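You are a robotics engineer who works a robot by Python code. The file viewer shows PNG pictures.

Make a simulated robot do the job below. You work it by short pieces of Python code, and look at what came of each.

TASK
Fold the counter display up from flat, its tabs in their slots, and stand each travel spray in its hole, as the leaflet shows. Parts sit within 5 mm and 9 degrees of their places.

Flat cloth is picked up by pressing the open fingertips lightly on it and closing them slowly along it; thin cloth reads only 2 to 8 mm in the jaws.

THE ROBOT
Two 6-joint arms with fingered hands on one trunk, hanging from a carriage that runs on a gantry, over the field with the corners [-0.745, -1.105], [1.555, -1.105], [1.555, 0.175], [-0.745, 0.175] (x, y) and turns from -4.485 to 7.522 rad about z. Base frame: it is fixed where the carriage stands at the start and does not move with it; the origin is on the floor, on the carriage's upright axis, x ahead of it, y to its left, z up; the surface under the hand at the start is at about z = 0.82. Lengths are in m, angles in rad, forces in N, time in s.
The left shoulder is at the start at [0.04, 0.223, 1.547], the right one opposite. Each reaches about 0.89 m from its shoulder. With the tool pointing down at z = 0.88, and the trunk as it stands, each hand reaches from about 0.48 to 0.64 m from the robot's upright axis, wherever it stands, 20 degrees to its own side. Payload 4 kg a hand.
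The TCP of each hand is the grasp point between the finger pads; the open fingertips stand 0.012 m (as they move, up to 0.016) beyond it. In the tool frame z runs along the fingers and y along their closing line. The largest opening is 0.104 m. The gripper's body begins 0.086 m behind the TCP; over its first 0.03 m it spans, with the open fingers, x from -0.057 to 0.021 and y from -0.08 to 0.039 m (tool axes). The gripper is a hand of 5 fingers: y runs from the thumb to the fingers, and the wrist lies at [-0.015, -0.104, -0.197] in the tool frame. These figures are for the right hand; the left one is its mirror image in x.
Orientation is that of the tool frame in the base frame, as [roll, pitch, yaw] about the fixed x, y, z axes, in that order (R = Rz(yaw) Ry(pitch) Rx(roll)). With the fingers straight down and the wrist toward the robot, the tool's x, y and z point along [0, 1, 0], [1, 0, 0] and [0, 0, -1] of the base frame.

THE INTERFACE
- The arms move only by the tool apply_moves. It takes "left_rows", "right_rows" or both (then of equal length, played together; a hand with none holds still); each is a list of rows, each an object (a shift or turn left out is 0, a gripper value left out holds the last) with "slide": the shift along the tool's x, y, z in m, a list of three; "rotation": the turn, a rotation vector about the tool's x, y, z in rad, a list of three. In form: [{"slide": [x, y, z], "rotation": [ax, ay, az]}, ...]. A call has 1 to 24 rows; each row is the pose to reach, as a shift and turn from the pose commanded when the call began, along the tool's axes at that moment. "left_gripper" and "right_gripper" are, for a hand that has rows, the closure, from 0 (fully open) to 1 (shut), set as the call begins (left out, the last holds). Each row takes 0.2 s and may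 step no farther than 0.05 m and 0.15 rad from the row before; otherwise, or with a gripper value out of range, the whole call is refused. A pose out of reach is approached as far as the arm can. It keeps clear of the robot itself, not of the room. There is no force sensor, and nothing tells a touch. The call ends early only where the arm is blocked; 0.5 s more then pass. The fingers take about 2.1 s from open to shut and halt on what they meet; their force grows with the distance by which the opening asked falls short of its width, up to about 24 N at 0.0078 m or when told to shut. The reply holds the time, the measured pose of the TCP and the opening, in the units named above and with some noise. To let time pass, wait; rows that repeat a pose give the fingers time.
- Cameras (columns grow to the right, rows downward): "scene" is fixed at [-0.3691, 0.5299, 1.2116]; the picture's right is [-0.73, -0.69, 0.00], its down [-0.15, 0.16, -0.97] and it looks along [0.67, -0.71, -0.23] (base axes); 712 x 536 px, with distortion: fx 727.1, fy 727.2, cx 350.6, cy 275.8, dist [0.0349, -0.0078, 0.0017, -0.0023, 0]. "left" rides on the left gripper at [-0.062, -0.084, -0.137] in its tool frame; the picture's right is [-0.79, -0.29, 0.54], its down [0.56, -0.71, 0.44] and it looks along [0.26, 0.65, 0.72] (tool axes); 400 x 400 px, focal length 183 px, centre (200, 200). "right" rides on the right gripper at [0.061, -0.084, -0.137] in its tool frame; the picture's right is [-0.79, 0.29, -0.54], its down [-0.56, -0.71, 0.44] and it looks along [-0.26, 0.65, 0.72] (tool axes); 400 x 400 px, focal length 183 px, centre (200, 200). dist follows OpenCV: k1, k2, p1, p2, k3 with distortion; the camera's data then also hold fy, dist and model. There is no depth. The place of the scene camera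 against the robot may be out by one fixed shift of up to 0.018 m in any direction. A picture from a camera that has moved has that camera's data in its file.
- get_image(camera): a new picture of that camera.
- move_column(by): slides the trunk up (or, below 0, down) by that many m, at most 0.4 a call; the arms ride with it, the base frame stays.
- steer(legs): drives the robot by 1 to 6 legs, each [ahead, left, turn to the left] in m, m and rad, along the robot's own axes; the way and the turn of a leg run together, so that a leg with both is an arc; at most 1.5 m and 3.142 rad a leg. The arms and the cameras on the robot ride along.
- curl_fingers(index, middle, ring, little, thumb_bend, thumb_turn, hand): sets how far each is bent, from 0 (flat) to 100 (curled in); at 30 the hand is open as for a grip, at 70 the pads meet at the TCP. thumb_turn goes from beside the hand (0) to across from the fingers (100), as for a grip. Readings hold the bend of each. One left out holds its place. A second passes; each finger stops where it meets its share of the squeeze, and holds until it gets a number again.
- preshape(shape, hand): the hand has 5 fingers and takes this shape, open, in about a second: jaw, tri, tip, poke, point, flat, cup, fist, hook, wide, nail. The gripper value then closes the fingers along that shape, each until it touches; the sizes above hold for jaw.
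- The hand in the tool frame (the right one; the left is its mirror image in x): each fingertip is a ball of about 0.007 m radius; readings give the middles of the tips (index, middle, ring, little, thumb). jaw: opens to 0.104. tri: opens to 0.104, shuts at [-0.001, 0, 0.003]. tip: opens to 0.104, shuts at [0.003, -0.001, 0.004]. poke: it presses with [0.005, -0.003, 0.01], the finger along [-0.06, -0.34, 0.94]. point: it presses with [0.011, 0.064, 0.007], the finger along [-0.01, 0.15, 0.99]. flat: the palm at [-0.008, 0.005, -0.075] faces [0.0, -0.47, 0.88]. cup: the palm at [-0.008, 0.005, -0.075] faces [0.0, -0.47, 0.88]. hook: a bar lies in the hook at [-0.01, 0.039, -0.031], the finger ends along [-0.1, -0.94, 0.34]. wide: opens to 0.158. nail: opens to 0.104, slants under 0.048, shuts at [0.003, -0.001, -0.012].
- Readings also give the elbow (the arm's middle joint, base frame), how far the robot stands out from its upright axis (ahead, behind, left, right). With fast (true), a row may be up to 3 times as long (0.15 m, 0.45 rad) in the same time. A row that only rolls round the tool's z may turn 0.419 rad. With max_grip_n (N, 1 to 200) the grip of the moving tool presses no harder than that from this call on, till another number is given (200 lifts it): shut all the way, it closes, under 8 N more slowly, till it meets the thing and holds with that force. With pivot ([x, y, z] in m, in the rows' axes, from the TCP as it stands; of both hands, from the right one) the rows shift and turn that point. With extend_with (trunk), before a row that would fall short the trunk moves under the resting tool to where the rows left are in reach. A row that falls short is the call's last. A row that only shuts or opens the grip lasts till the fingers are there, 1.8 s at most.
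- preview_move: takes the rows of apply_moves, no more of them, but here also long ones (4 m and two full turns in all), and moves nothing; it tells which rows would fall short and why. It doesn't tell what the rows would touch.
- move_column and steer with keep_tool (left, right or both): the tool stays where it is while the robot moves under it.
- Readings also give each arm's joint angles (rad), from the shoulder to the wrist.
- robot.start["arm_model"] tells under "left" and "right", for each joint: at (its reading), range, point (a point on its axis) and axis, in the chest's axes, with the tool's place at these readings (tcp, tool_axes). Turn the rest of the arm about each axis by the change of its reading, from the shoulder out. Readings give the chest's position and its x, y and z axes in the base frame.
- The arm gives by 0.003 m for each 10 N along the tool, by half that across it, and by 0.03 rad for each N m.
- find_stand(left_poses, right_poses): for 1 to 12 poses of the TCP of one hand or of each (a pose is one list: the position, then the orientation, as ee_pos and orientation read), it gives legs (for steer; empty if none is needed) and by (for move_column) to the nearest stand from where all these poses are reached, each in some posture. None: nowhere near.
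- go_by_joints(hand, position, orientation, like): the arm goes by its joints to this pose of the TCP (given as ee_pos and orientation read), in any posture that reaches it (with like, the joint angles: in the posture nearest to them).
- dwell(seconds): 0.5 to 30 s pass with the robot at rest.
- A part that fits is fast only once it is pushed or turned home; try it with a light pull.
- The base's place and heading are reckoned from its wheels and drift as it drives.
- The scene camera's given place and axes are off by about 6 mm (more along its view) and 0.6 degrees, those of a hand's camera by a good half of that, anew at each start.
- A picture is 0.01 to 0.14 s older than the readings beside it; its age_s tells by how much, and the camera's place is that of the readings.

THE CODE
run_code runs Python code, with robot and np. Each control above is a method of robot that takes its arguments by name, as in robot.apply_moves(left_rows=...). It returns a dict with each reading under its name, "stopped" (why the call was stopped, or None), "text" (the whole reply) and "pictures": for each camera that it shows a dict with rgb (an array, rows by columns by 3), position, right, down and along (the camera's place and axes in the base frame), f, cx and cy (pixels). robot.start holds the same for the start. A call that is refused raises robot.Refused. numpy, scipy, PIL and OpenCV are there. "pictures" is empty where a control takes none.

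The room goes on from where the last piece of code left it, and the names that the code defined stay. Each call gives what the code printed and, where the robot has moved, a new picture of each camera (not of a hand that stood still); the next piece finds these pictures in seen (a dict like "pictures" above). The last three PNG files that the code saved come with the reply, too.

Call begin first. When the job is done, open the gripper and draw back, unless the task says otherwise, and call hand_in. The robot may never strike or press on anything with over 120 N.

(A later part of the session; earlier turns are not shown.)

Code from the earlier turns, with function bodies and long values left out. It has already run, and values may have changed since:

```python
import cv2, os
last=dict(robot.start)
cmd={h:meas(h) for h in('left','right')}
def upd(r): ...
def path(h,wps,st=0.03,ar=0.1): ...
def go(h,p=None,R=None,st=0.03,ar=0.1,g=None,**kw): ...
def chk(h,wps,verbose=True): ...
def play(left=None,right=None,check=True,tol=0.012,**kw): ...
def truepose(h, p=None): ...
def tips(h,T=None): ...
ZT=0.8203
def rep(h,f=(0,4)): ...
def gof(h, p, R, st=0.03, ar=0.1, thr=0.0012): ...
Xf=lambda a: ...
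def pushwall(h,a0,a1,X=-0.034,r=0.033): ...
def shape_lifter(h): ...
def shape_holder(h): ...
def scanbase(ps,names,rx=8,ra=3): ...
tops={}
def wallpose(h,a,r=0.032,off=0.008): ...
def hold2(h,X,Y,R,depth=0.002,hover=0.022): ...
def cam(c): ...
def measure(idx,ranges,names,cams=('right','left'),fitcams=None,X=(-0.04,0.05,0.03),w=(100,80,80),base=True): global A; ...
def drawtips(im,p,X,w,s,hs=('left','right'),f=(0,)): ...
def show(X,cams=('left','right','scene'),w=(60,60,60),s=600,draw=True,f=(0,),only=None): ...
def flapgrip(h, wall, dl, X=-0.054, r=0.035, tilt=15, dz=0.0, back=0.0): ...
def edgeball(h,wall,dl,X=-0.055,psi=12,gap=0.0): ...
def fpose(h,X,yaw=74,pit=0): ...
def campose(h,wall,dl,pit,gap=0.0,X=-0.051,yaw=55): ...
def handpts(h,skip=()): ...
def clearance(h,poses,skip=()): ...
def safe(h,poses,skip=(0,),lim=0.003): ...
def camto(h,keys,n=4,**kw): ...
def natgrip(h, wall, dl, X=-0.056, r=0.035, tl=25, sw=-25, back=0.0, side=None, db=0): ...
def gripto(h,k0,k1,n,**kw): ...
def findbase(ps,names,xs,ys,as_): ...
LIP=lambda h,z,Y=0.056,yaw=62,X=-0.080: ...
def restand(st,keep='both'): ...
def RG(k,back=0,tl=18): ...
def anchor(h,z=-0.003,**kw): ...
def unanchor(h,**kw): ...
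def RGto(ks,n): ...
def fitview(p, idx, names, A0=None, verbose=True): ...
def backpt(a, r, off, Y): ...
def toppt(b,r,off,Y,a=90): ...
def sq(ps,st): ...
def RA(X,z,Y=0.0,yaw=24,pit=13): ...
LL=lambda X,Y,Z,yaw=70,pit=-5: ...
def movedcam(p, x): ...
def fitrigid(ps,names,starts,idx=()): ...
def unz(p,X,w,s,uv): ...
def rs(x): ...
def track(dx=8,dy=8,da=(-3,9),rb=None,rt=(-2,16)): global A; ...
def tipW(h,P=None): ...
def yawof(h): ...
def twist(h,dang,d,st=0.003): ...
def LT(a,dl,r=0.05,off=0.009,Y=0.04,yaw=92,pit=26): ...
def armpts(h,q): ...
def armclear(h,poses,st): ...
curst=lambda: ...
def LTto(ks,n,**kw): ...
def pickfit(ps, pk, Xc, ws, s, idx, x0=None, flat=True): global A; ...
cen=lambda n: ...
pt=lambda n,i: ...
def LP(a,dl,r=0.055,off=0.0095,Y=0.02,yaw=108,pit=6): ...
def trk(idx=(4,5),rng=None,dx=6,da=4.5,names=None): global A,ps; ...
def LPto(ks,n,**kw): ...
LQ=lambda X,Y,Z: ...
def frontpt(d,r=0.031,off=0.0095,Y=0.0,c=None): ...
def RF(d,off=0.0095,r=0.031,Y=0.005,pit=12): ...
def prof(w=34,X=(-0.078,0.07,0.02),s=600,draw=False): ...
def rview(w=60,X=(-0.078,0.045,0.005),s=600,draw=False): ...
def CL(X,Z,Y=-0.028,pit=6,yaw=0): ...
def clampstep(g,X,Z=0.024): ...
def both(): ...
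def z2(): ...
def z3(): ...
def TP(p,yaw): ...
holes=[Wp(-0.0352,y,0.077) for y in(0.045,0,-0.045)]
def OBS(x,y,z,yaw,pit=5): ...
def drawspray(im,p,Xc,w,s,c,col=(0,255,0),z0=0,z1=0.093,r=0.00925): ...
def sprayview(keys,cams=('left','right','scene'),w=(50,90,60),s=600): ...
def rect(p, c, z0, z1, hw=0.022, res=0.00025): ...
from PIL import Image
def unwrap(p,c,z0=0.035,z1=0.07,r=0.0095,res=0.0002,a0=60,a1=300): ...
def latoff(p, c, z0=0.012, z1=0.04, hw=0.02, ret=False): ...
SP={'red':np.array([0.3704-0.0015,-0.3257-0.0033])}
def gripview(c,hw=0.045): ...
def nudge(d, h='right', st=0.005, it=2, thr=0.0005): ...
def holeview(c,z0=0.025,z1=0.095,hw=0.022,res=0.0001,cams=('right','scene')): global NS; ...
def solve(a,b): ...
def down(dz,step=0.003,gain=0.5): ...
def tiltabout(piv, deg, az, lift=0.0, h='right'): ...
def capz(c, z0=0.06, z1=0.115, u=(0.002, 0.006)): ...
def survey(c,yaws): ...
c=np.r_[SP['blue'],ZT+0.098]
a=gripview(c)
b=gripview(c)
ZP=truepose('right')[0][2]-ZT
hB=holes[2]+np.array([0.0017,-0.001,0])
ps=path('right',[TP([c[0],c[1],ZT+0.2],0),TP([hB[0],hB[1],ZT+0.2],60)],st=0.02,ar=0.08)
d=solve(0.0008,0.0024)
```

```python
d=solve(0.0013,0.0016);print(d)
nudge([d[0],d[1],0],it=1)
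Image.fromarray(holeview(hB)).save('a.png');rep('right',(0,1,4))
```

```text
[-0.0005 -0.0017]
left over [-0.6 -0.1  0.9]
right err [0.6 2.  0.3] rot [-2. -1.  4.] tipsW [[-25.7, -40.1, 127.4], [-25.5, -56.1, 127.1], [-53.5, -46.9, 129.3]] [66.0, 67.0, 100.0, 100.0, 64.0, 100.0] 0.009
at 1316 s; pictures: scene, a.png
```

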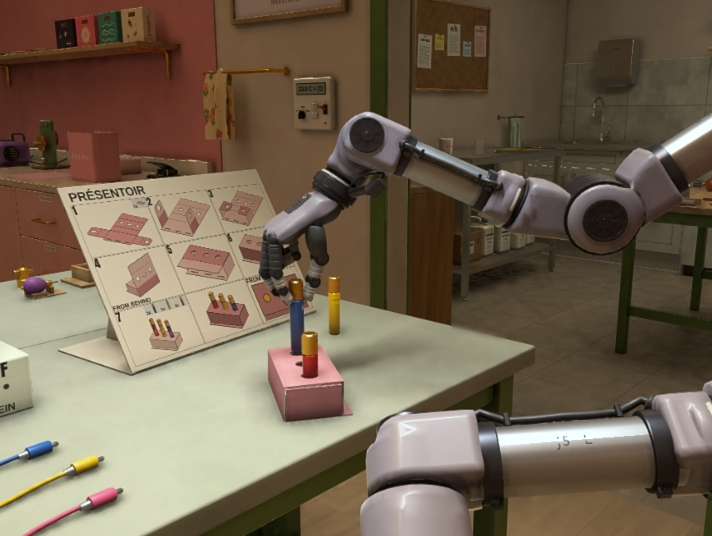

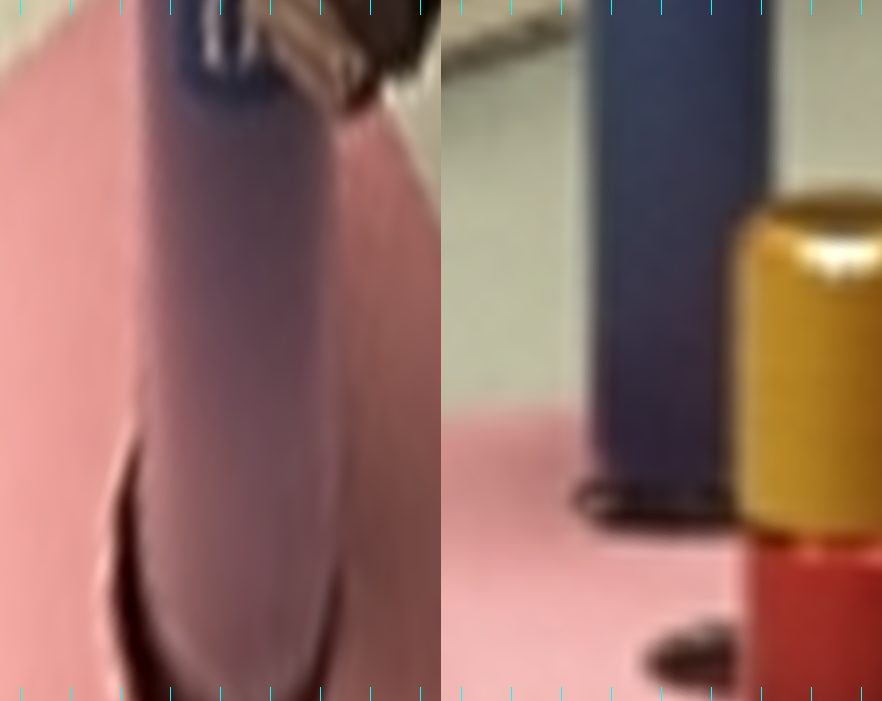

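```python
G=truepose('right')[0].copy();G[:2]-=solve(0.0009,0.0)
down(0.012)
Image.fromarray(holeview(hB,z0=0.0,z1=0.14,hw=0.04,res=0.00017)).save('a.png');rep('right',(0,1,4))
```

```text
[0.1 0.3] z 130.2 ez 1.2
[ 2.7 -0.4] z 127.4 ez 1.4
right off by [0.001  0.0042 0.0044] 0.007
[0.3 1.7] z 127.4 ez 4.4
right off by [-0.0003  0.0034  0.0033] 0.007
[0.7 2.7] z 123.5 ez 3.5
right err [4.3 3.  3.5] rot [-5. -3.  4.] tipsW [[-22.8, -38.3, 118.7], [-23.3, -54.2, 119.7], [-50.1, -45.0, 120.1]] [66.0, 68.0, 100.0, 100.0, 63.0, 100.0] 0.0108
at 1318 s; pictures: scene, right, a.png
```

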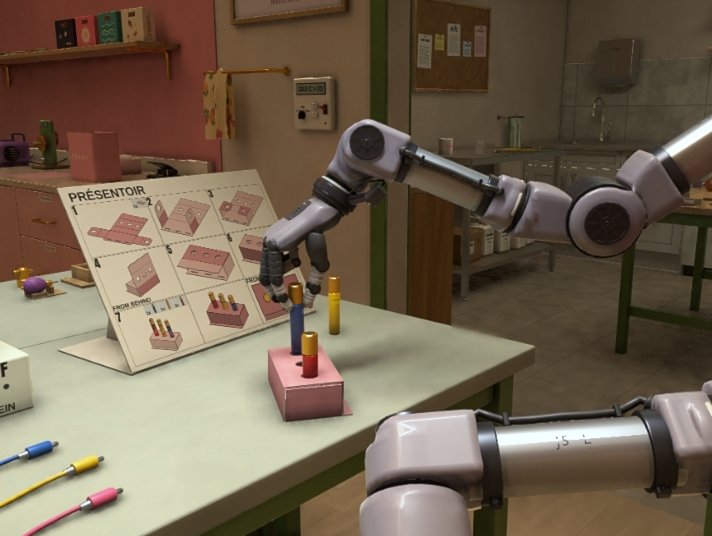

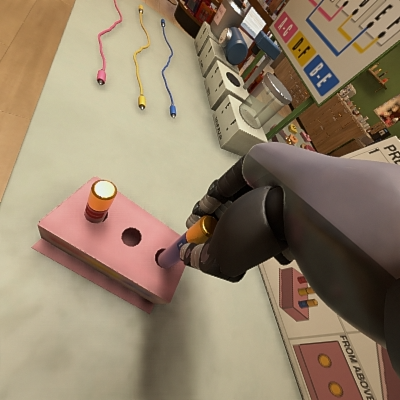

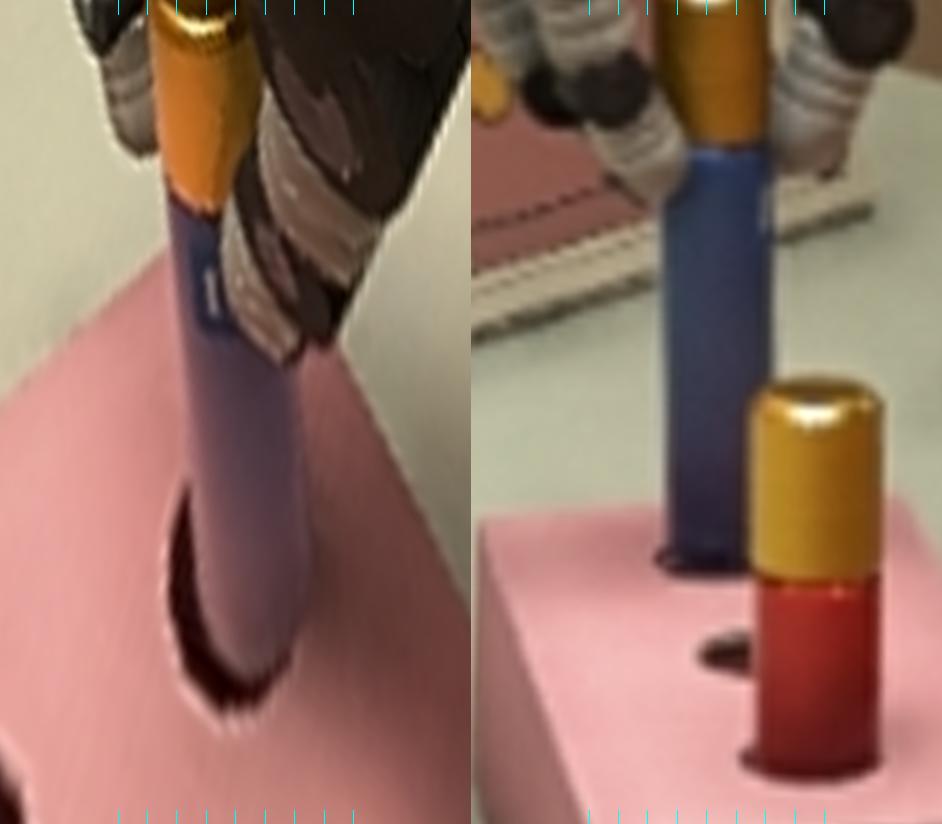

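```python
go('right',np.r_[G[:2]-0*np.array([0,0]),ZT+0.133]+np.r_[cmd['right'][0][:2]-G[:2],0]*0.5,st=0.005)
Image.fromarray(holeview(hB,z0=0.0,z1=0.16,hw=0.04,res=0.00017)).save('a.png');rep('right',(0,1,4));print(last['right_fingertips'],(truepose('right')[0]-G)*1000)
```

```text
right err [ 1.2  1.7 -1.4] rot [-1.  0.  3.] tipsW [[-25.2, -38.5, 126.7], [-25.6, -54.4, 127.7], [-52.4, -45.3, 128.3]] [66.0, 68.0, 100.0, 100.0, 63.0, 100.0] 0.0103
[[0.0058, 0.0109, 0.0049], [-0.0101, 0.0098, 0.0039], [-0.0267, -0.005, -0.0662], [-0.0437, -0.0073, -0.0712], [0.0002, -0.0166, 0.0033]] [-0.3827  0.6741 -0.7048]
at 1319 s; pictures: scene, right, a.png
```

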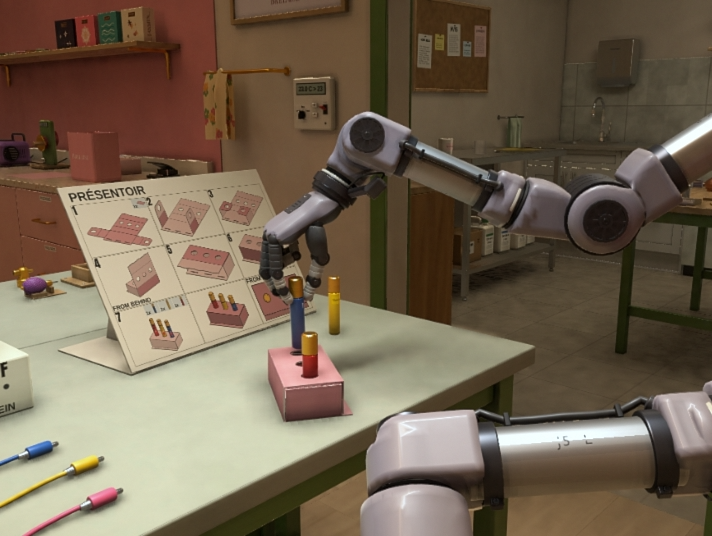

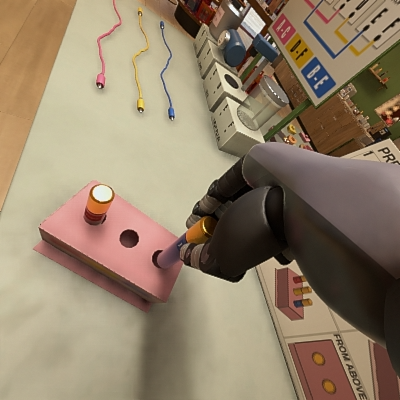

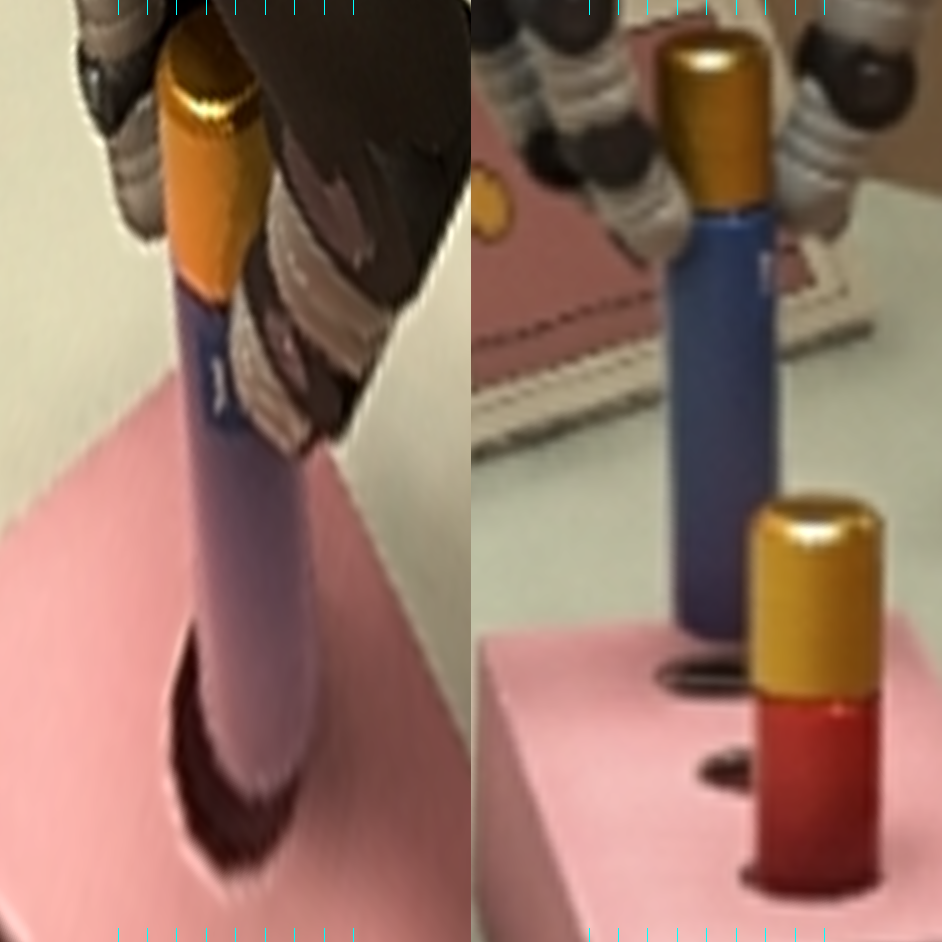

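```python
t=solve(4.1,1.4);az=np.degrees(np.arctan2(t[1],t[0]));print(t,az)
piv=tips('right')[[0,1,4]].mean(0)
tiltabout(piv,np.linalg.norm(t),az)
d=solve(0.001,0.0008)
go('right',cmd['right'][0]+[d[0],d[1],-0.002])
Image.fromarray(np.hstack([holeview(hB,z0=0.02,z1=0.16,hw=0.03,res=0.0002),holeview(hB)])).save('a.png');rep('right',(0,1,4));print(last['right_fingertips'],(truepose('right')[0]-G)*1000)
```

```text
[ 1.9241 -3.6288] -62.0658064150001
right err [ 0.8  2.  -1.6] rot [-0.  3.  5.] tipsW [[-26.4, -38.8, 125.2], [-26.9, -54.8, 125.1], [-53.7, -45.6, 125.4]] [66.0, 68.0, 100.0, 100.0, 62.0, 100.0] 0.0104
[[0.0058, 0.0109, 0.0049], [-0.0101, 0.0098, 0.0039], [-0.0267, -0.005, -0.0662], [-0.0437, -0.0073, -0.0712], [0.0002, -0.0166, 0.0033]] [-0.6201 -0.8904 -3.0565]
at 1321 s; pictures: scene, right, a.png
```

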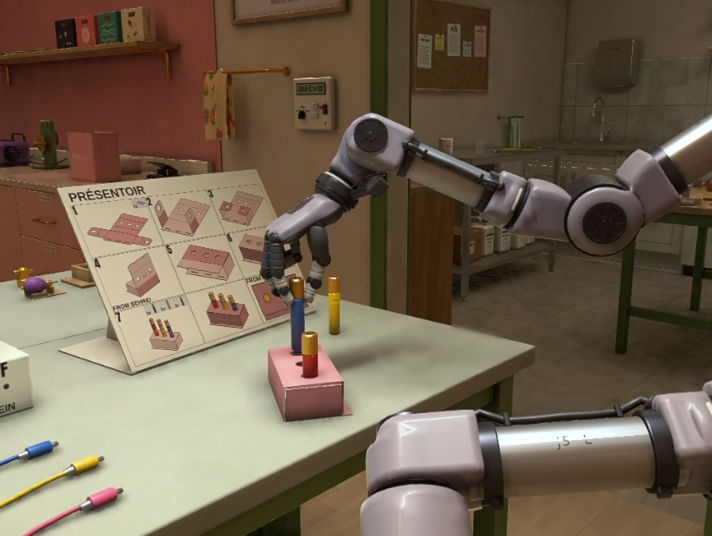

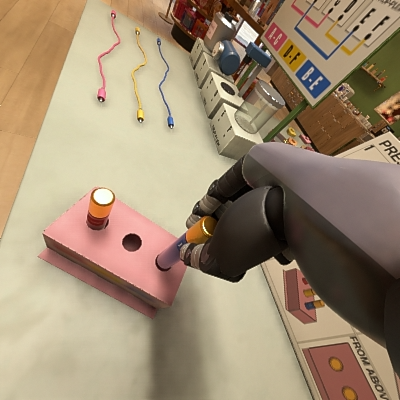

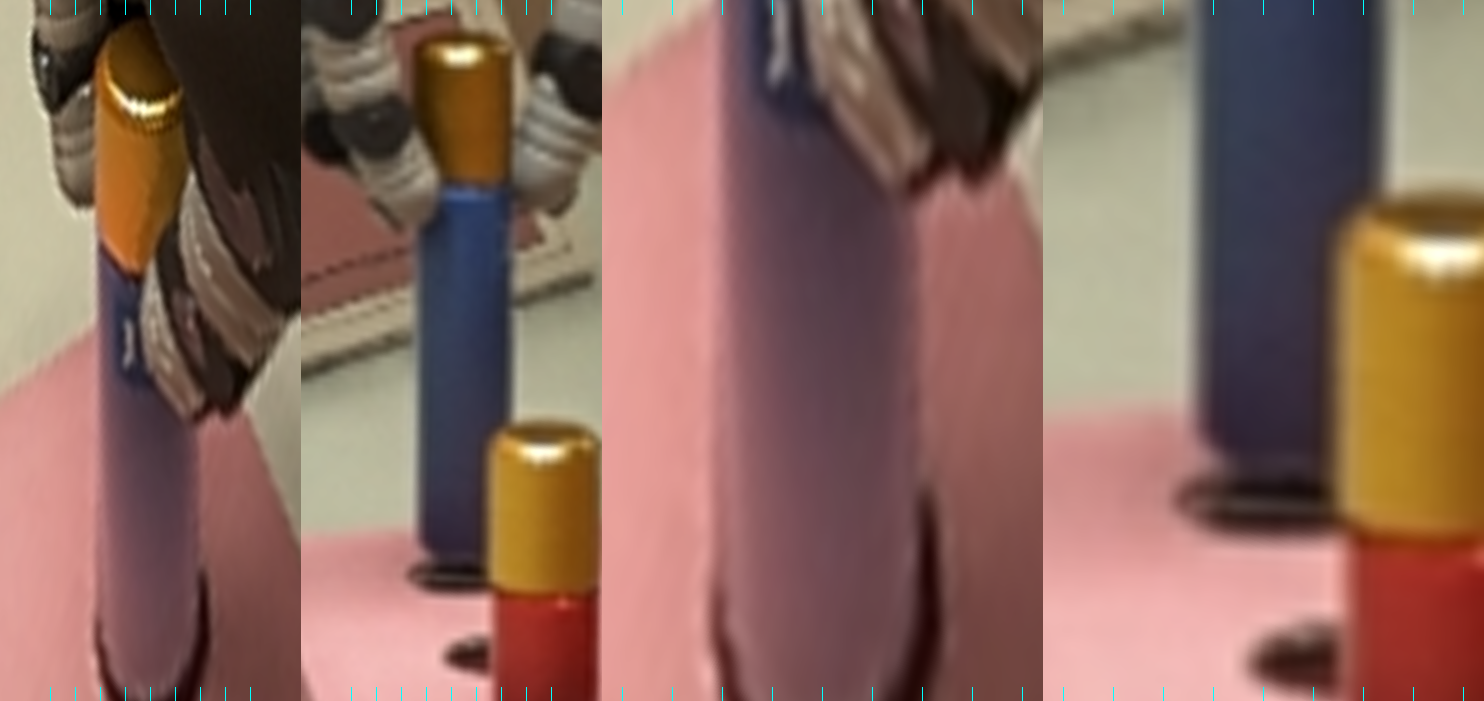

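```python
G=truepose('right')[0].copy();G[:2]-=solve(-0.0007,0.0006)
EB=np.array([0.,0.])
def down2(n,dz=0.003,lim=0.0016):
    for i in range(n):
        e=G-truepose('right')[0];e[2]=0
        go('right',cmd['right'][0]+np.clip(0.4*e,-0.0005,0.0005)-[0,0,dz])
        T=truepose('right');e=(T[0]-G)[:2];ez=T[0][2]-cmd['right'][0][2]
        print((e*1000).round(1),'z',round((T[0][2]-ZT)*1000,1),'ez',round(ez*1000,1))
        if np.linalg.norm(e)>lim or ez>0.003: break
down2(3)
Image.fromarray(np.hstack([holeview(hB,z0=0.02,z1=0.16,hw=0.03,res=0.0002),holeview(hB)])).save('a.png');rep('right',(0,1,4))
```

```text
[-0.  -0.3] z 127.2 ez -0.7
[-0.6 -1.5] z 124.5 ez -0.3
[-0.4  2.1] z 121.8 ez -0.1
right err [ 2.   2.8 -0.1] rot [-1.  3.  3.] tipsW [[-23.5, -38.5, 118.8], [-24.9, -54.3, 117.6], [-51.7, -45.2, 117.8]] [67.0, 68.0, 100.0, 100.0, 62.0, 100.0] 0.0115
at 1323 s; pictures: scene, right, a.png
```

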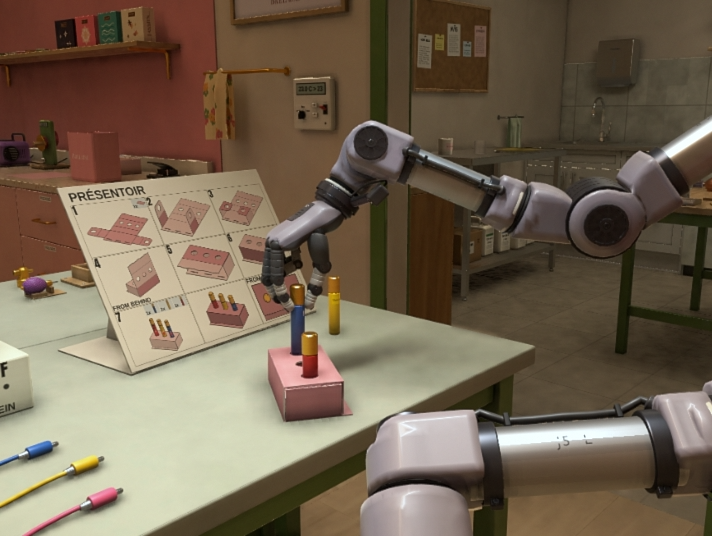

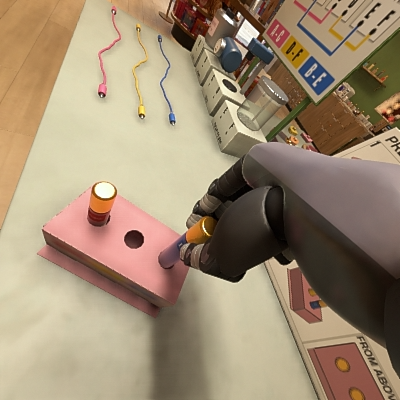

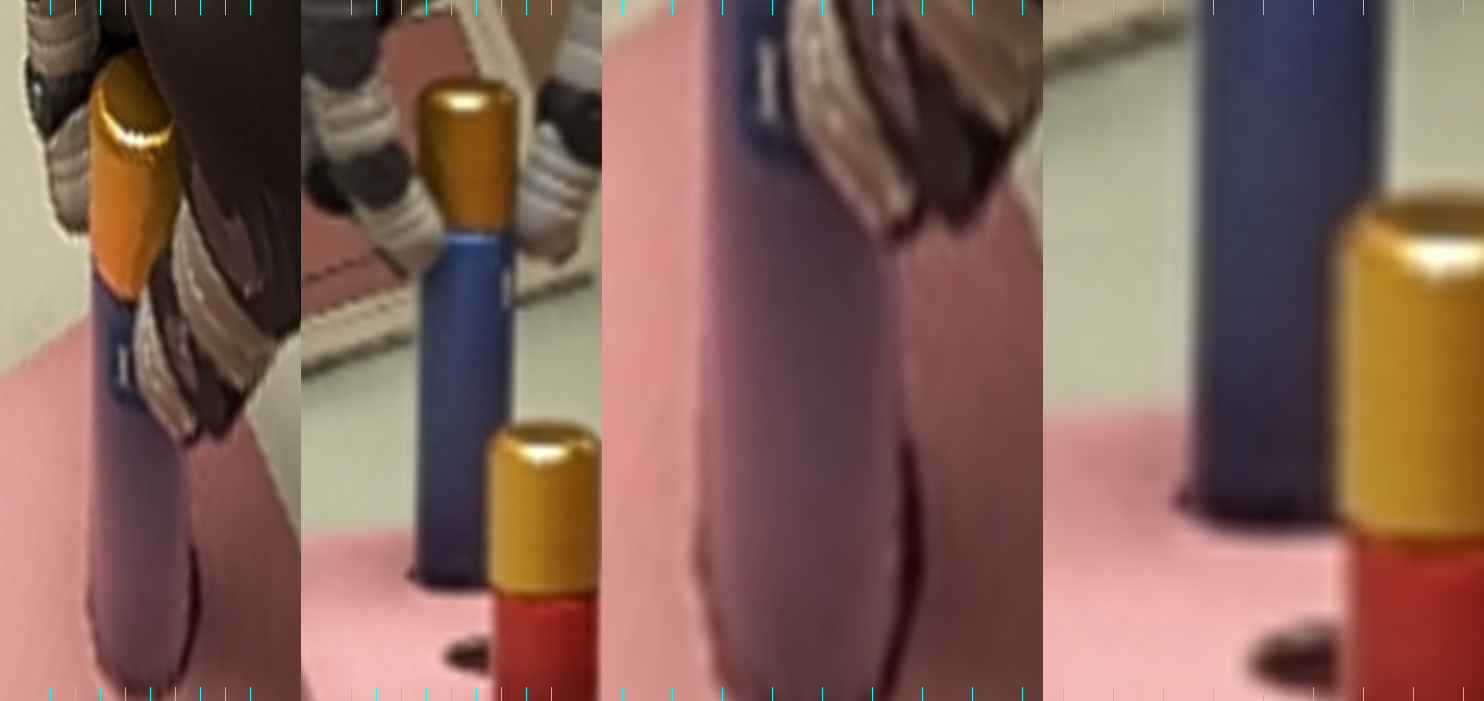

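```python
d=solve(0.0005,0.0)
go('right',cmd['right'][0]+[d[0],d[1],-0.008],st=0.003)
a=holeview(hB,z0=0.02,z1=0.16,hw=0.03,res=0.0002);rep('right',(0,1,4))
if truepose('right')[0][2]-cmd['right'][0][2]<0.003:
    go('right',cmd['right'][0]+[0,0,-0.027],st=0.004)
Image.fromarray(np.hstack([a,holeview(hB,z0=0.02,z1=0.16,hw=0.03,res=0.0002)])).save('a.png');rep('right',(0,1,4))
```

```text
right err [ 2.3  0.7 -0.3] rot [0. 3. 5.] tipsW [[-23.3, -41.0, 110.5], [-24.7, -56.9, 109.4], [-51.5, -47.7, 109.6]] [67.0, 68.0, 100.0, 100.0, 62.0, 100.0] 0.0115
right err [ 1.4  0.8 -1.1] rot [-1.  4.  5.] tipsW [[-24.1, -40.9, 82.8], [-25.5, -56.8, 81.6], [-52.4, -47.6, 81.8]] [67.0, 68.0, 100.0, 100.0, 62.0, 100.0] 0.0115
at 1326 s; pictures: scene, right, a.png
```

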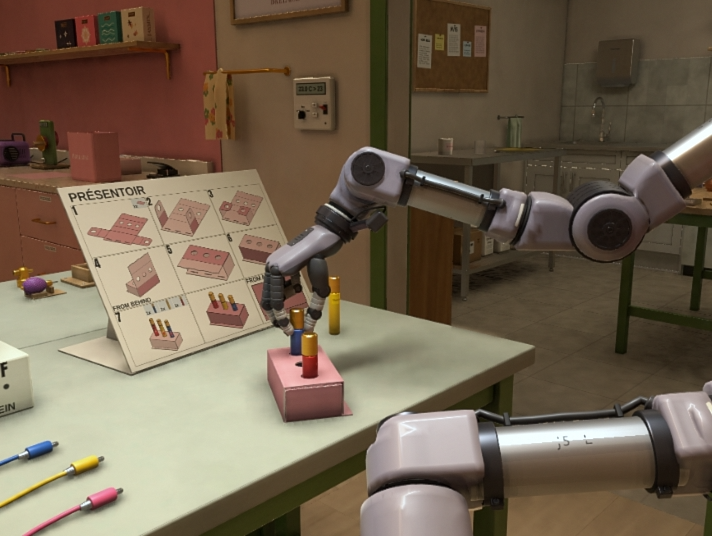

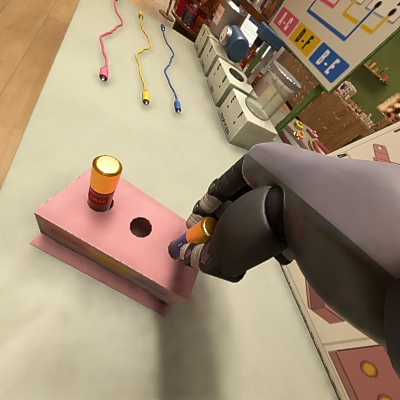

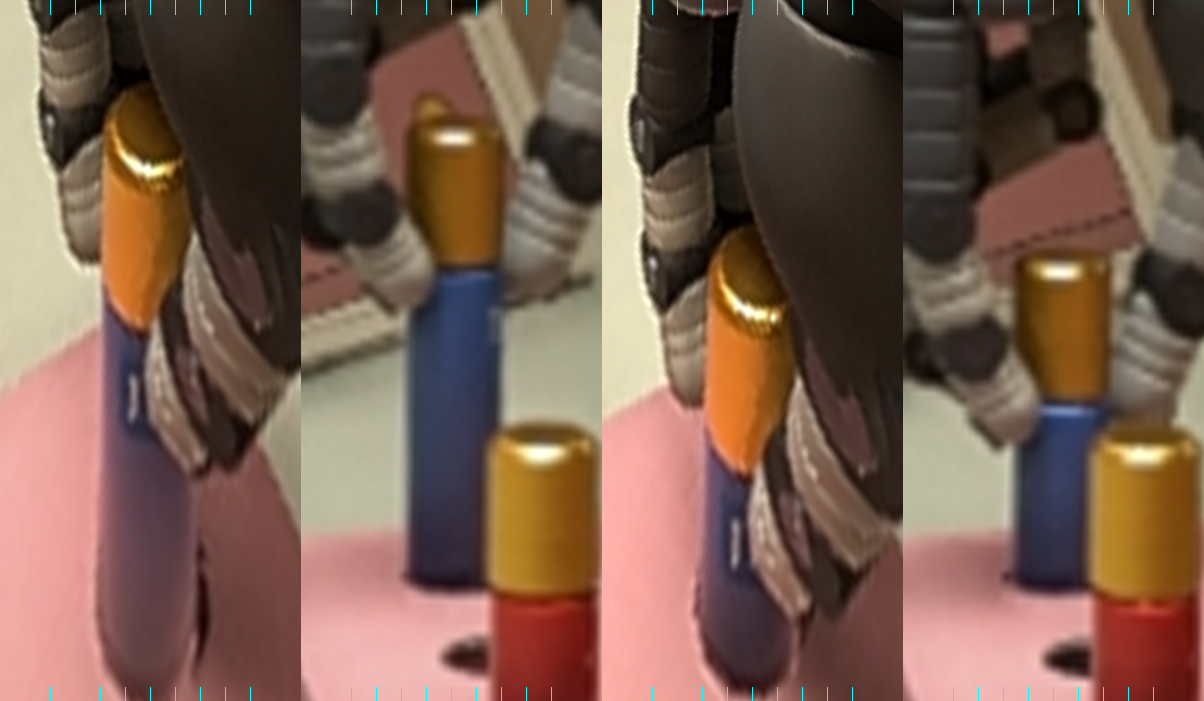

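```python
go('right',cmd['right'][0]+[0,0,-0.007],st=0.002)
Image.fromarray(holeview(hB,z0=0.02,z1=0.11,hw=0.03,res=0.000125)).save('a.png');rep('right',(0,1,4))
```

```text
right err [0.9 1.  1.2] rot [-1.  3.  2.] tipsW [[-24.7, -40.8, 78.1], [-26.1, -56.6, 76.9], [-52.9, -47.5, 77.1]] [67.0, 68.0, 100.0, 100.0, 62.0, 100.0] 0.0115
at 1327 s; pictures: scene, right, a.png
```

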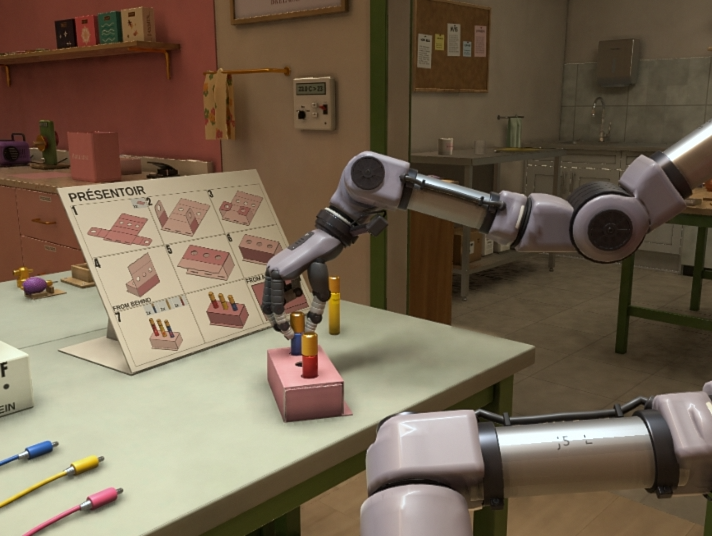

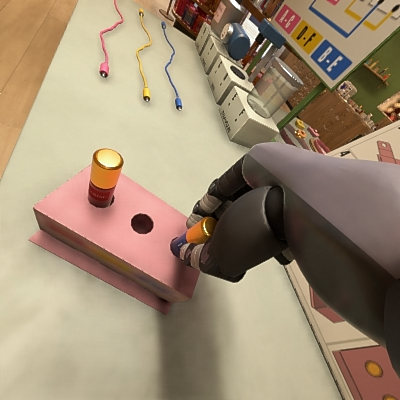

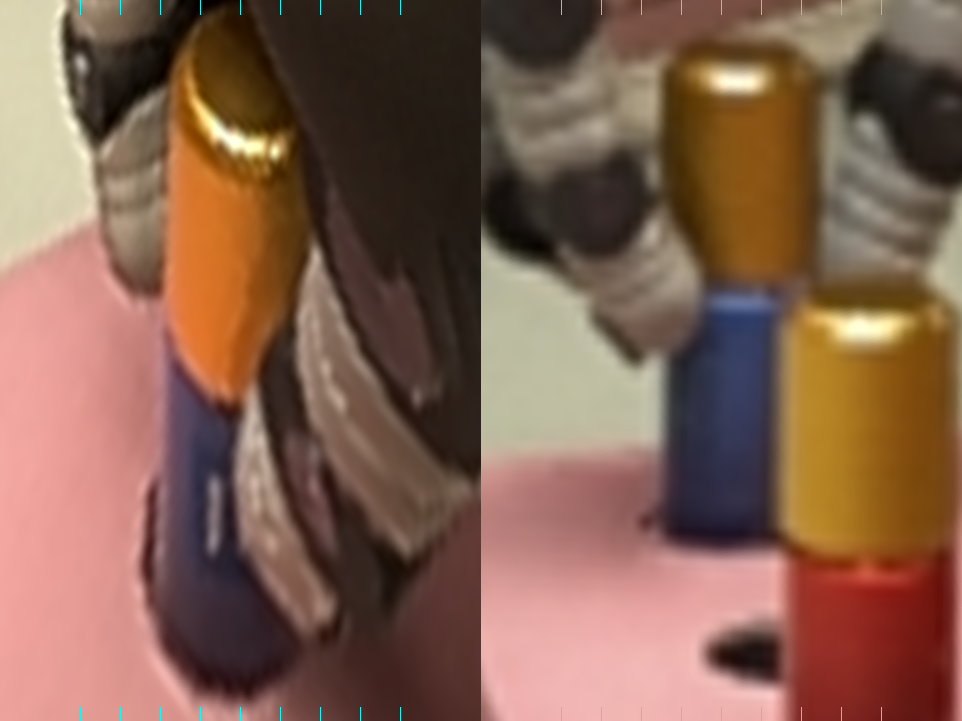

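```python
d=solve(-0.0003,-0.0011)
go('right',cmd['right'][0]+[d[0],d[1],-0.002],st=0.002)
a=holeview(hB,z0=0.02,z1=0.11,hw=0.03,res=0.00015);rep('right',(0,1,4))
play(right=[cmd['right']]*3,right_gripper=0.6)
upd(robot.dwell(seconds=0.5));print(last['right_grip_width'],last['right_bend'])
Image.fromarray(np.hstack([a,holeview(hB,z0=0.02,z1=0.11,hw=0.03,res=0.00015)])).save('a.png')
```

```text
right err [0.8 0.6 1.4] rot [-1.  4.  4.] tipsW [[-23.6, -41.4, 76.4], [-25.1, -57.2, 75.2], [-51.9, -48.1, 75.4]] [67.0, 68.0, 100.0, 100.0, 62.0, 100.0] 0.0116
0.0404 [54.0, 54.0, 95.0, 96.0, 54.0, 100.0]
at 1330 s; pictures: scene, right, a.png
```

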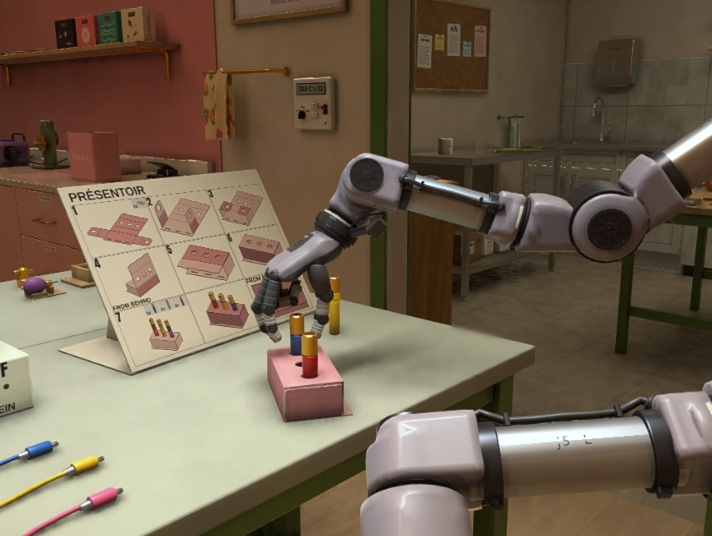

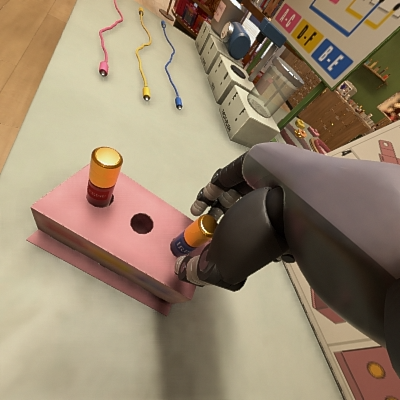

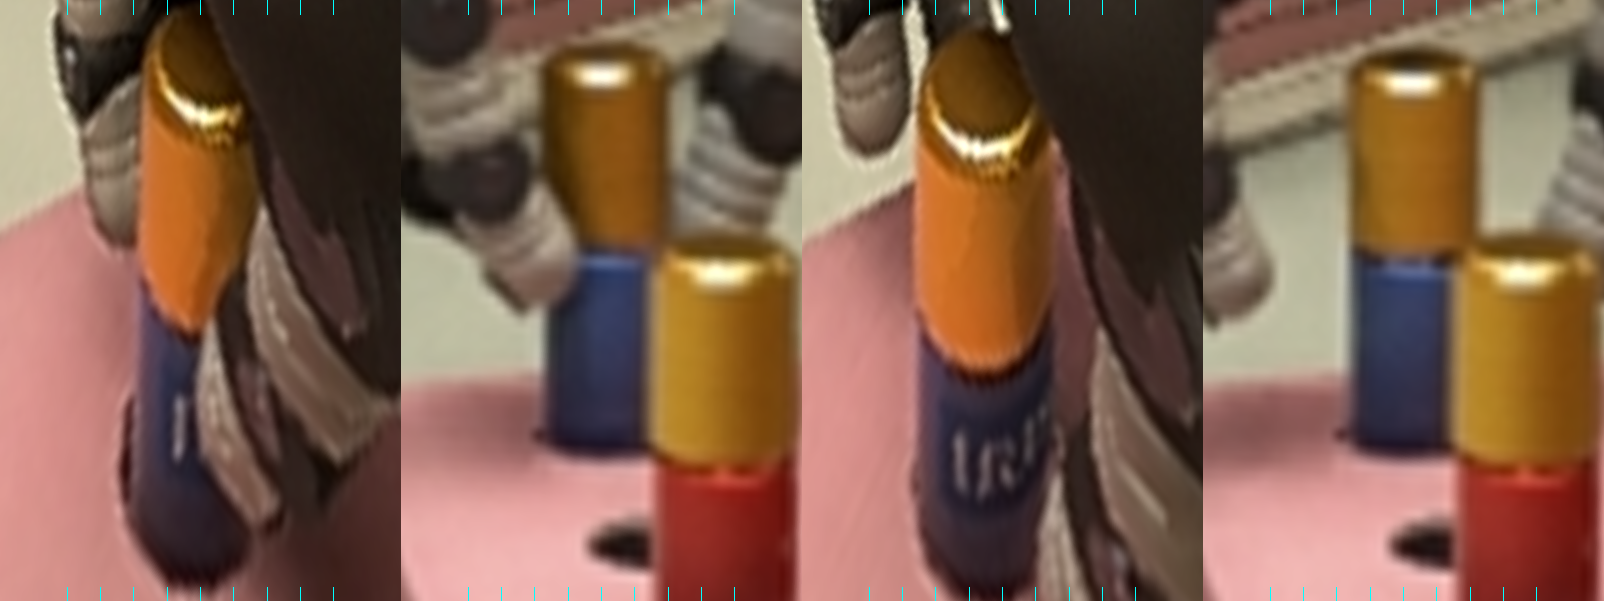

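```python
go('right',cmd['right'][0]+[0,0,0.085],st=0.015)
c=tops['yel'][0].copy()
go('right',*TP([c[0],c[1],ZT+0.16],55),st=0.03,ar=0.1)
for yaw in (65,40,15,-15):
    print(yaw,clearance('right',[TP([c[0],c[1],ZT+0.128],yaw)]),end=' ');chk('right',[TP([c[0],c[1],ZT+0.128],yaw)])
Image.fromarray(cv2.resize(cam('right')['rgb'],(800,800),interpolation=cv2.INTER_CUBIC)).save('a.png')
```

```text
65 (0.0314, 'tip4', 0) right ok min margin 0.11 [ 1.06  0.5   0.    0.63  0.72 -1.3  -0.85]
40 (0.0314, 'tip4', 0) right ok min margin 0.30 [ 0.84  0.46  0.    0.99  0.47 -1.24 -0.25]
15 (0.0314, 'tip4', 0) right ok min margin 0.32 [ 0.8   0.38  0.    1.04  0.12 -1.24  0.25]
-15 (0.0314, 'tip4', 0) right ok min margin 0.25 [ 0.88  0.28  0.    0.87 -0.28 -1.31  0.8 ]
at 1334 s; pictures: scene, right, a.png
```

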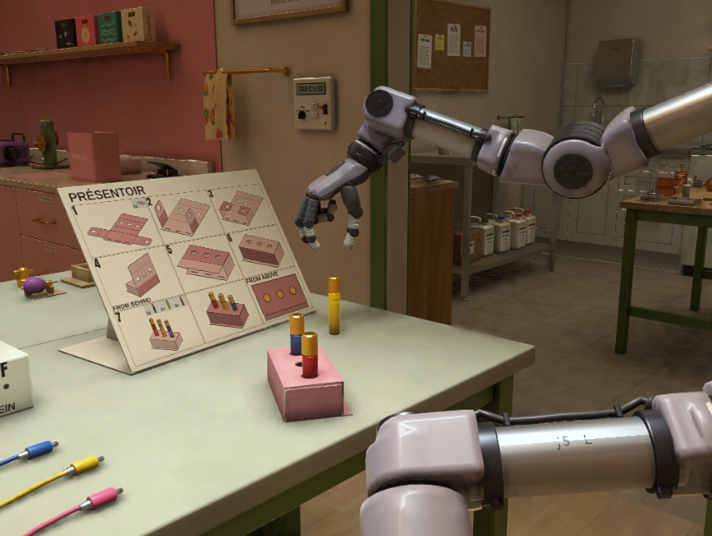

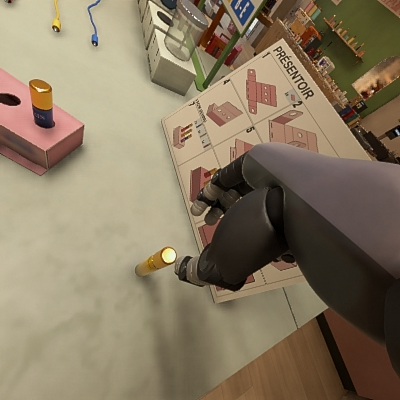

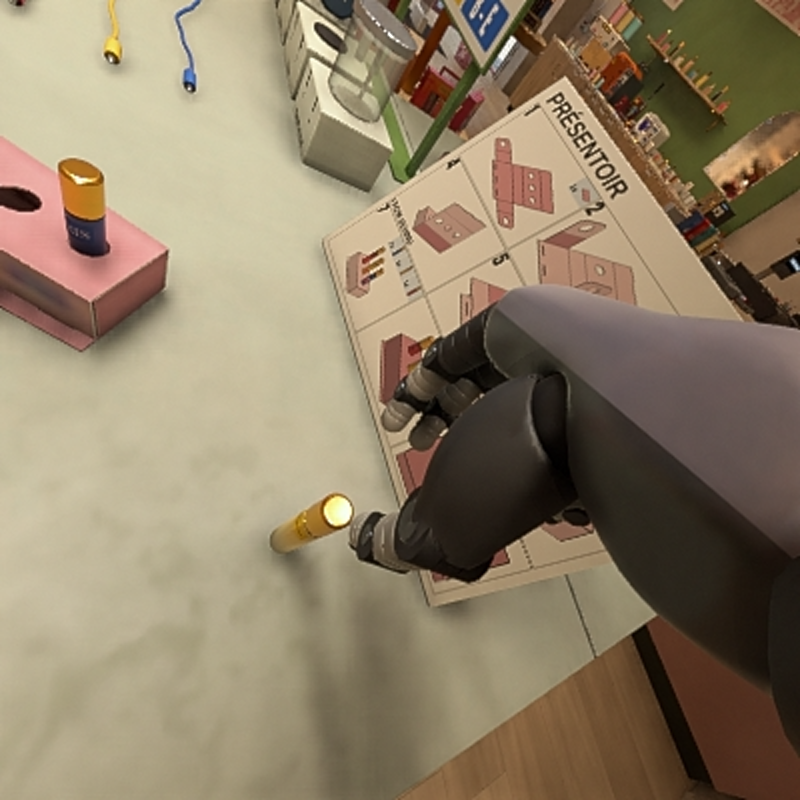

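```python
obsY=survey(c,(60,35,10,-15))
```

```text
60 -0.0 19.8 [ 0.41 -0.91  0.  ]
35 1.9 17.6 [-0.01 -1.    0.  ]
10 1.3 20.8 [-0.44 -0.9   0.  ]
-15 2.2 20.2 [-0.77 -0.64  0.  ]
[-2.1001 -2.4705 -1.2199] [ 0.2182 -0.6018  0.6127 -0.2291]
with b=-2 [-2.2971 -3.3189] [ 0.1339 -0.5311  0.6805 -0.3139]
at 1339 s; pictures: scene, right, a.png
```

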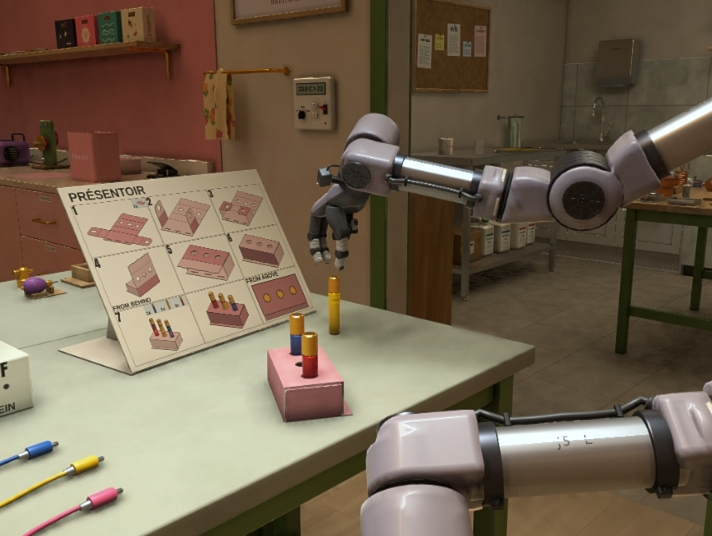

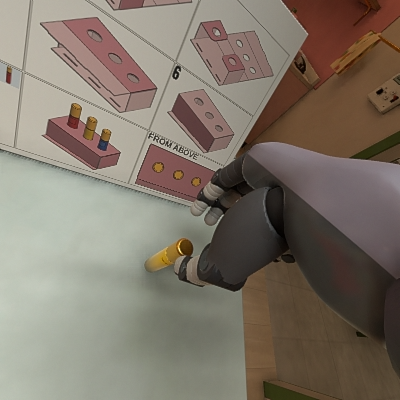

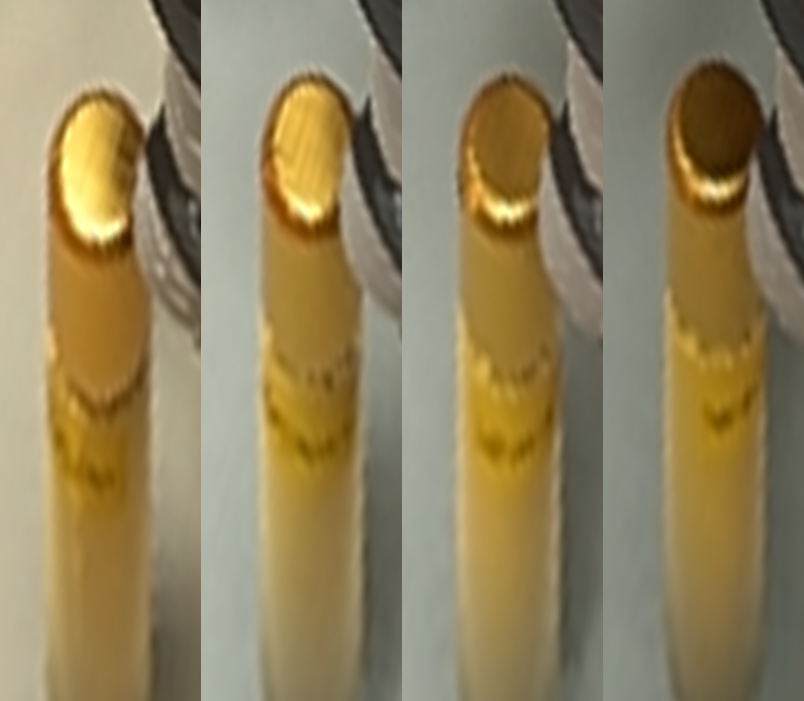

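```python
SP['yel']=tops['yel'][0][:2]+np.array([-0.0023,-0.0032])
c=np.r_[SP['yel'],ZT+0.098]
aim=c[:2]+np.array([0.001,0.0013])
gof('right',*TP([aim[0],aim[1],ZT+0.12],-6))
gof('right',*TP([aim[0],aim[1],ZT+0.077],-6),st=0.012)
Image.fromarray(gripview(c)).save('a.png')
```

```text
tips-c [[8.0, 29.0, -76.8], [-11.0, 28.1, -76.4], [-0.4, -28.4, -77.6]] 0.0404 [54.0, 53.0, 95.0, 96.0, 54.0, 100.0]
at 1342 s; pictures: scene, right, a.png
```

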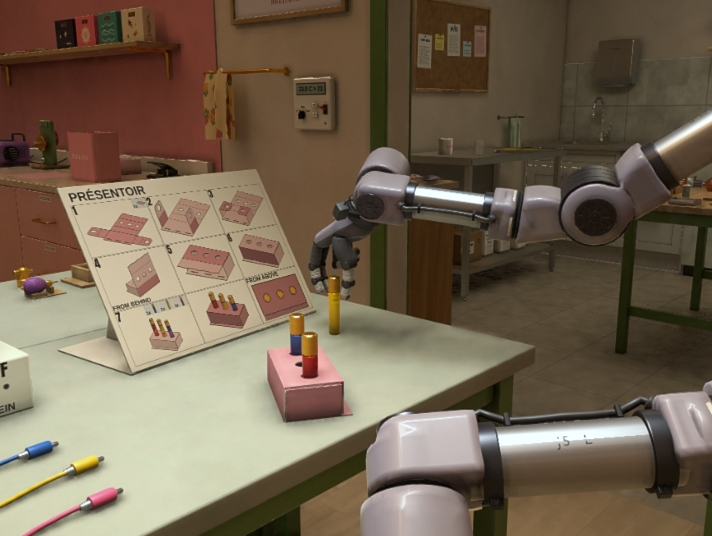

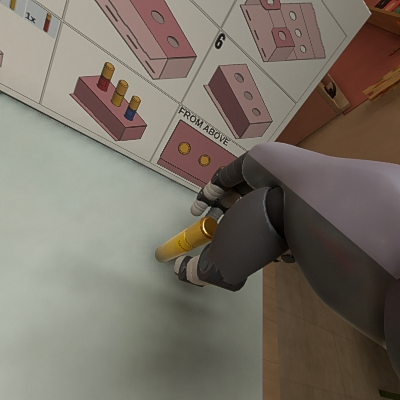

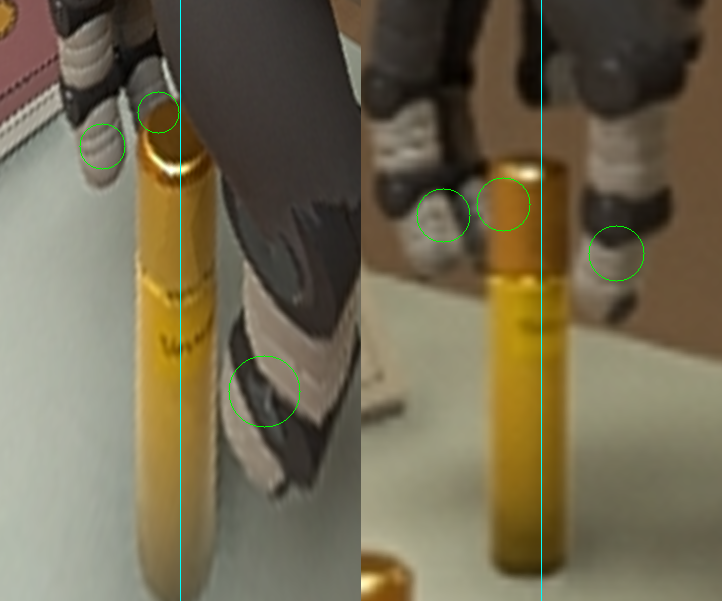

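```python
go('right',cmd['right'][0]+[0.0008,0.001,0.0])
r=play(right=[cmd['right']]*3,right_gripper=1.0,max_grip_n=6)
r=upd(robot.dwell(seconds=0.8))
a=gripview(c);ZP=truepose('right')[0][2]-ZT;print('tcp z at pick',ZP)
assert 0.008<last['right_grip_width']<0.02
go('right',cmd['right'][0]+[0,0,0.02],st=0.007,max_grip_n=8)
Image.fromarray(np.hstack([a,gripview(c)])).save('a.png');print(last['right_fingertips'])
```

```text
tips-c [[7.1, 10.0, -74.1], [-9.1, 10.3, -74.4], [2.0, -17.4, -75.5]] 0.0091 [66.0, 67.0, 100.0, 100.0, 63.0, 100.0]
tcp z at pick 0.07867665689655434
tips-c [[7.1, 12.4, -94.6], [-9.7, 12.0, -94.3], [1.4, -15.7, -95.4]] 0.0103 [68.0, 68.0, 100.0, 100.0, 63.0, 100.0]
[[0.0062, 0.0101, 0.004], [-0.0106, 0.0097, 0.0043], [-0.0265, -0.0042, -0.0667], [-0.0435, -0.0069, -0.071], [0.0005, -0.018, 0.0032]]
at 1347 s; pictures: scene, right, a.png
```

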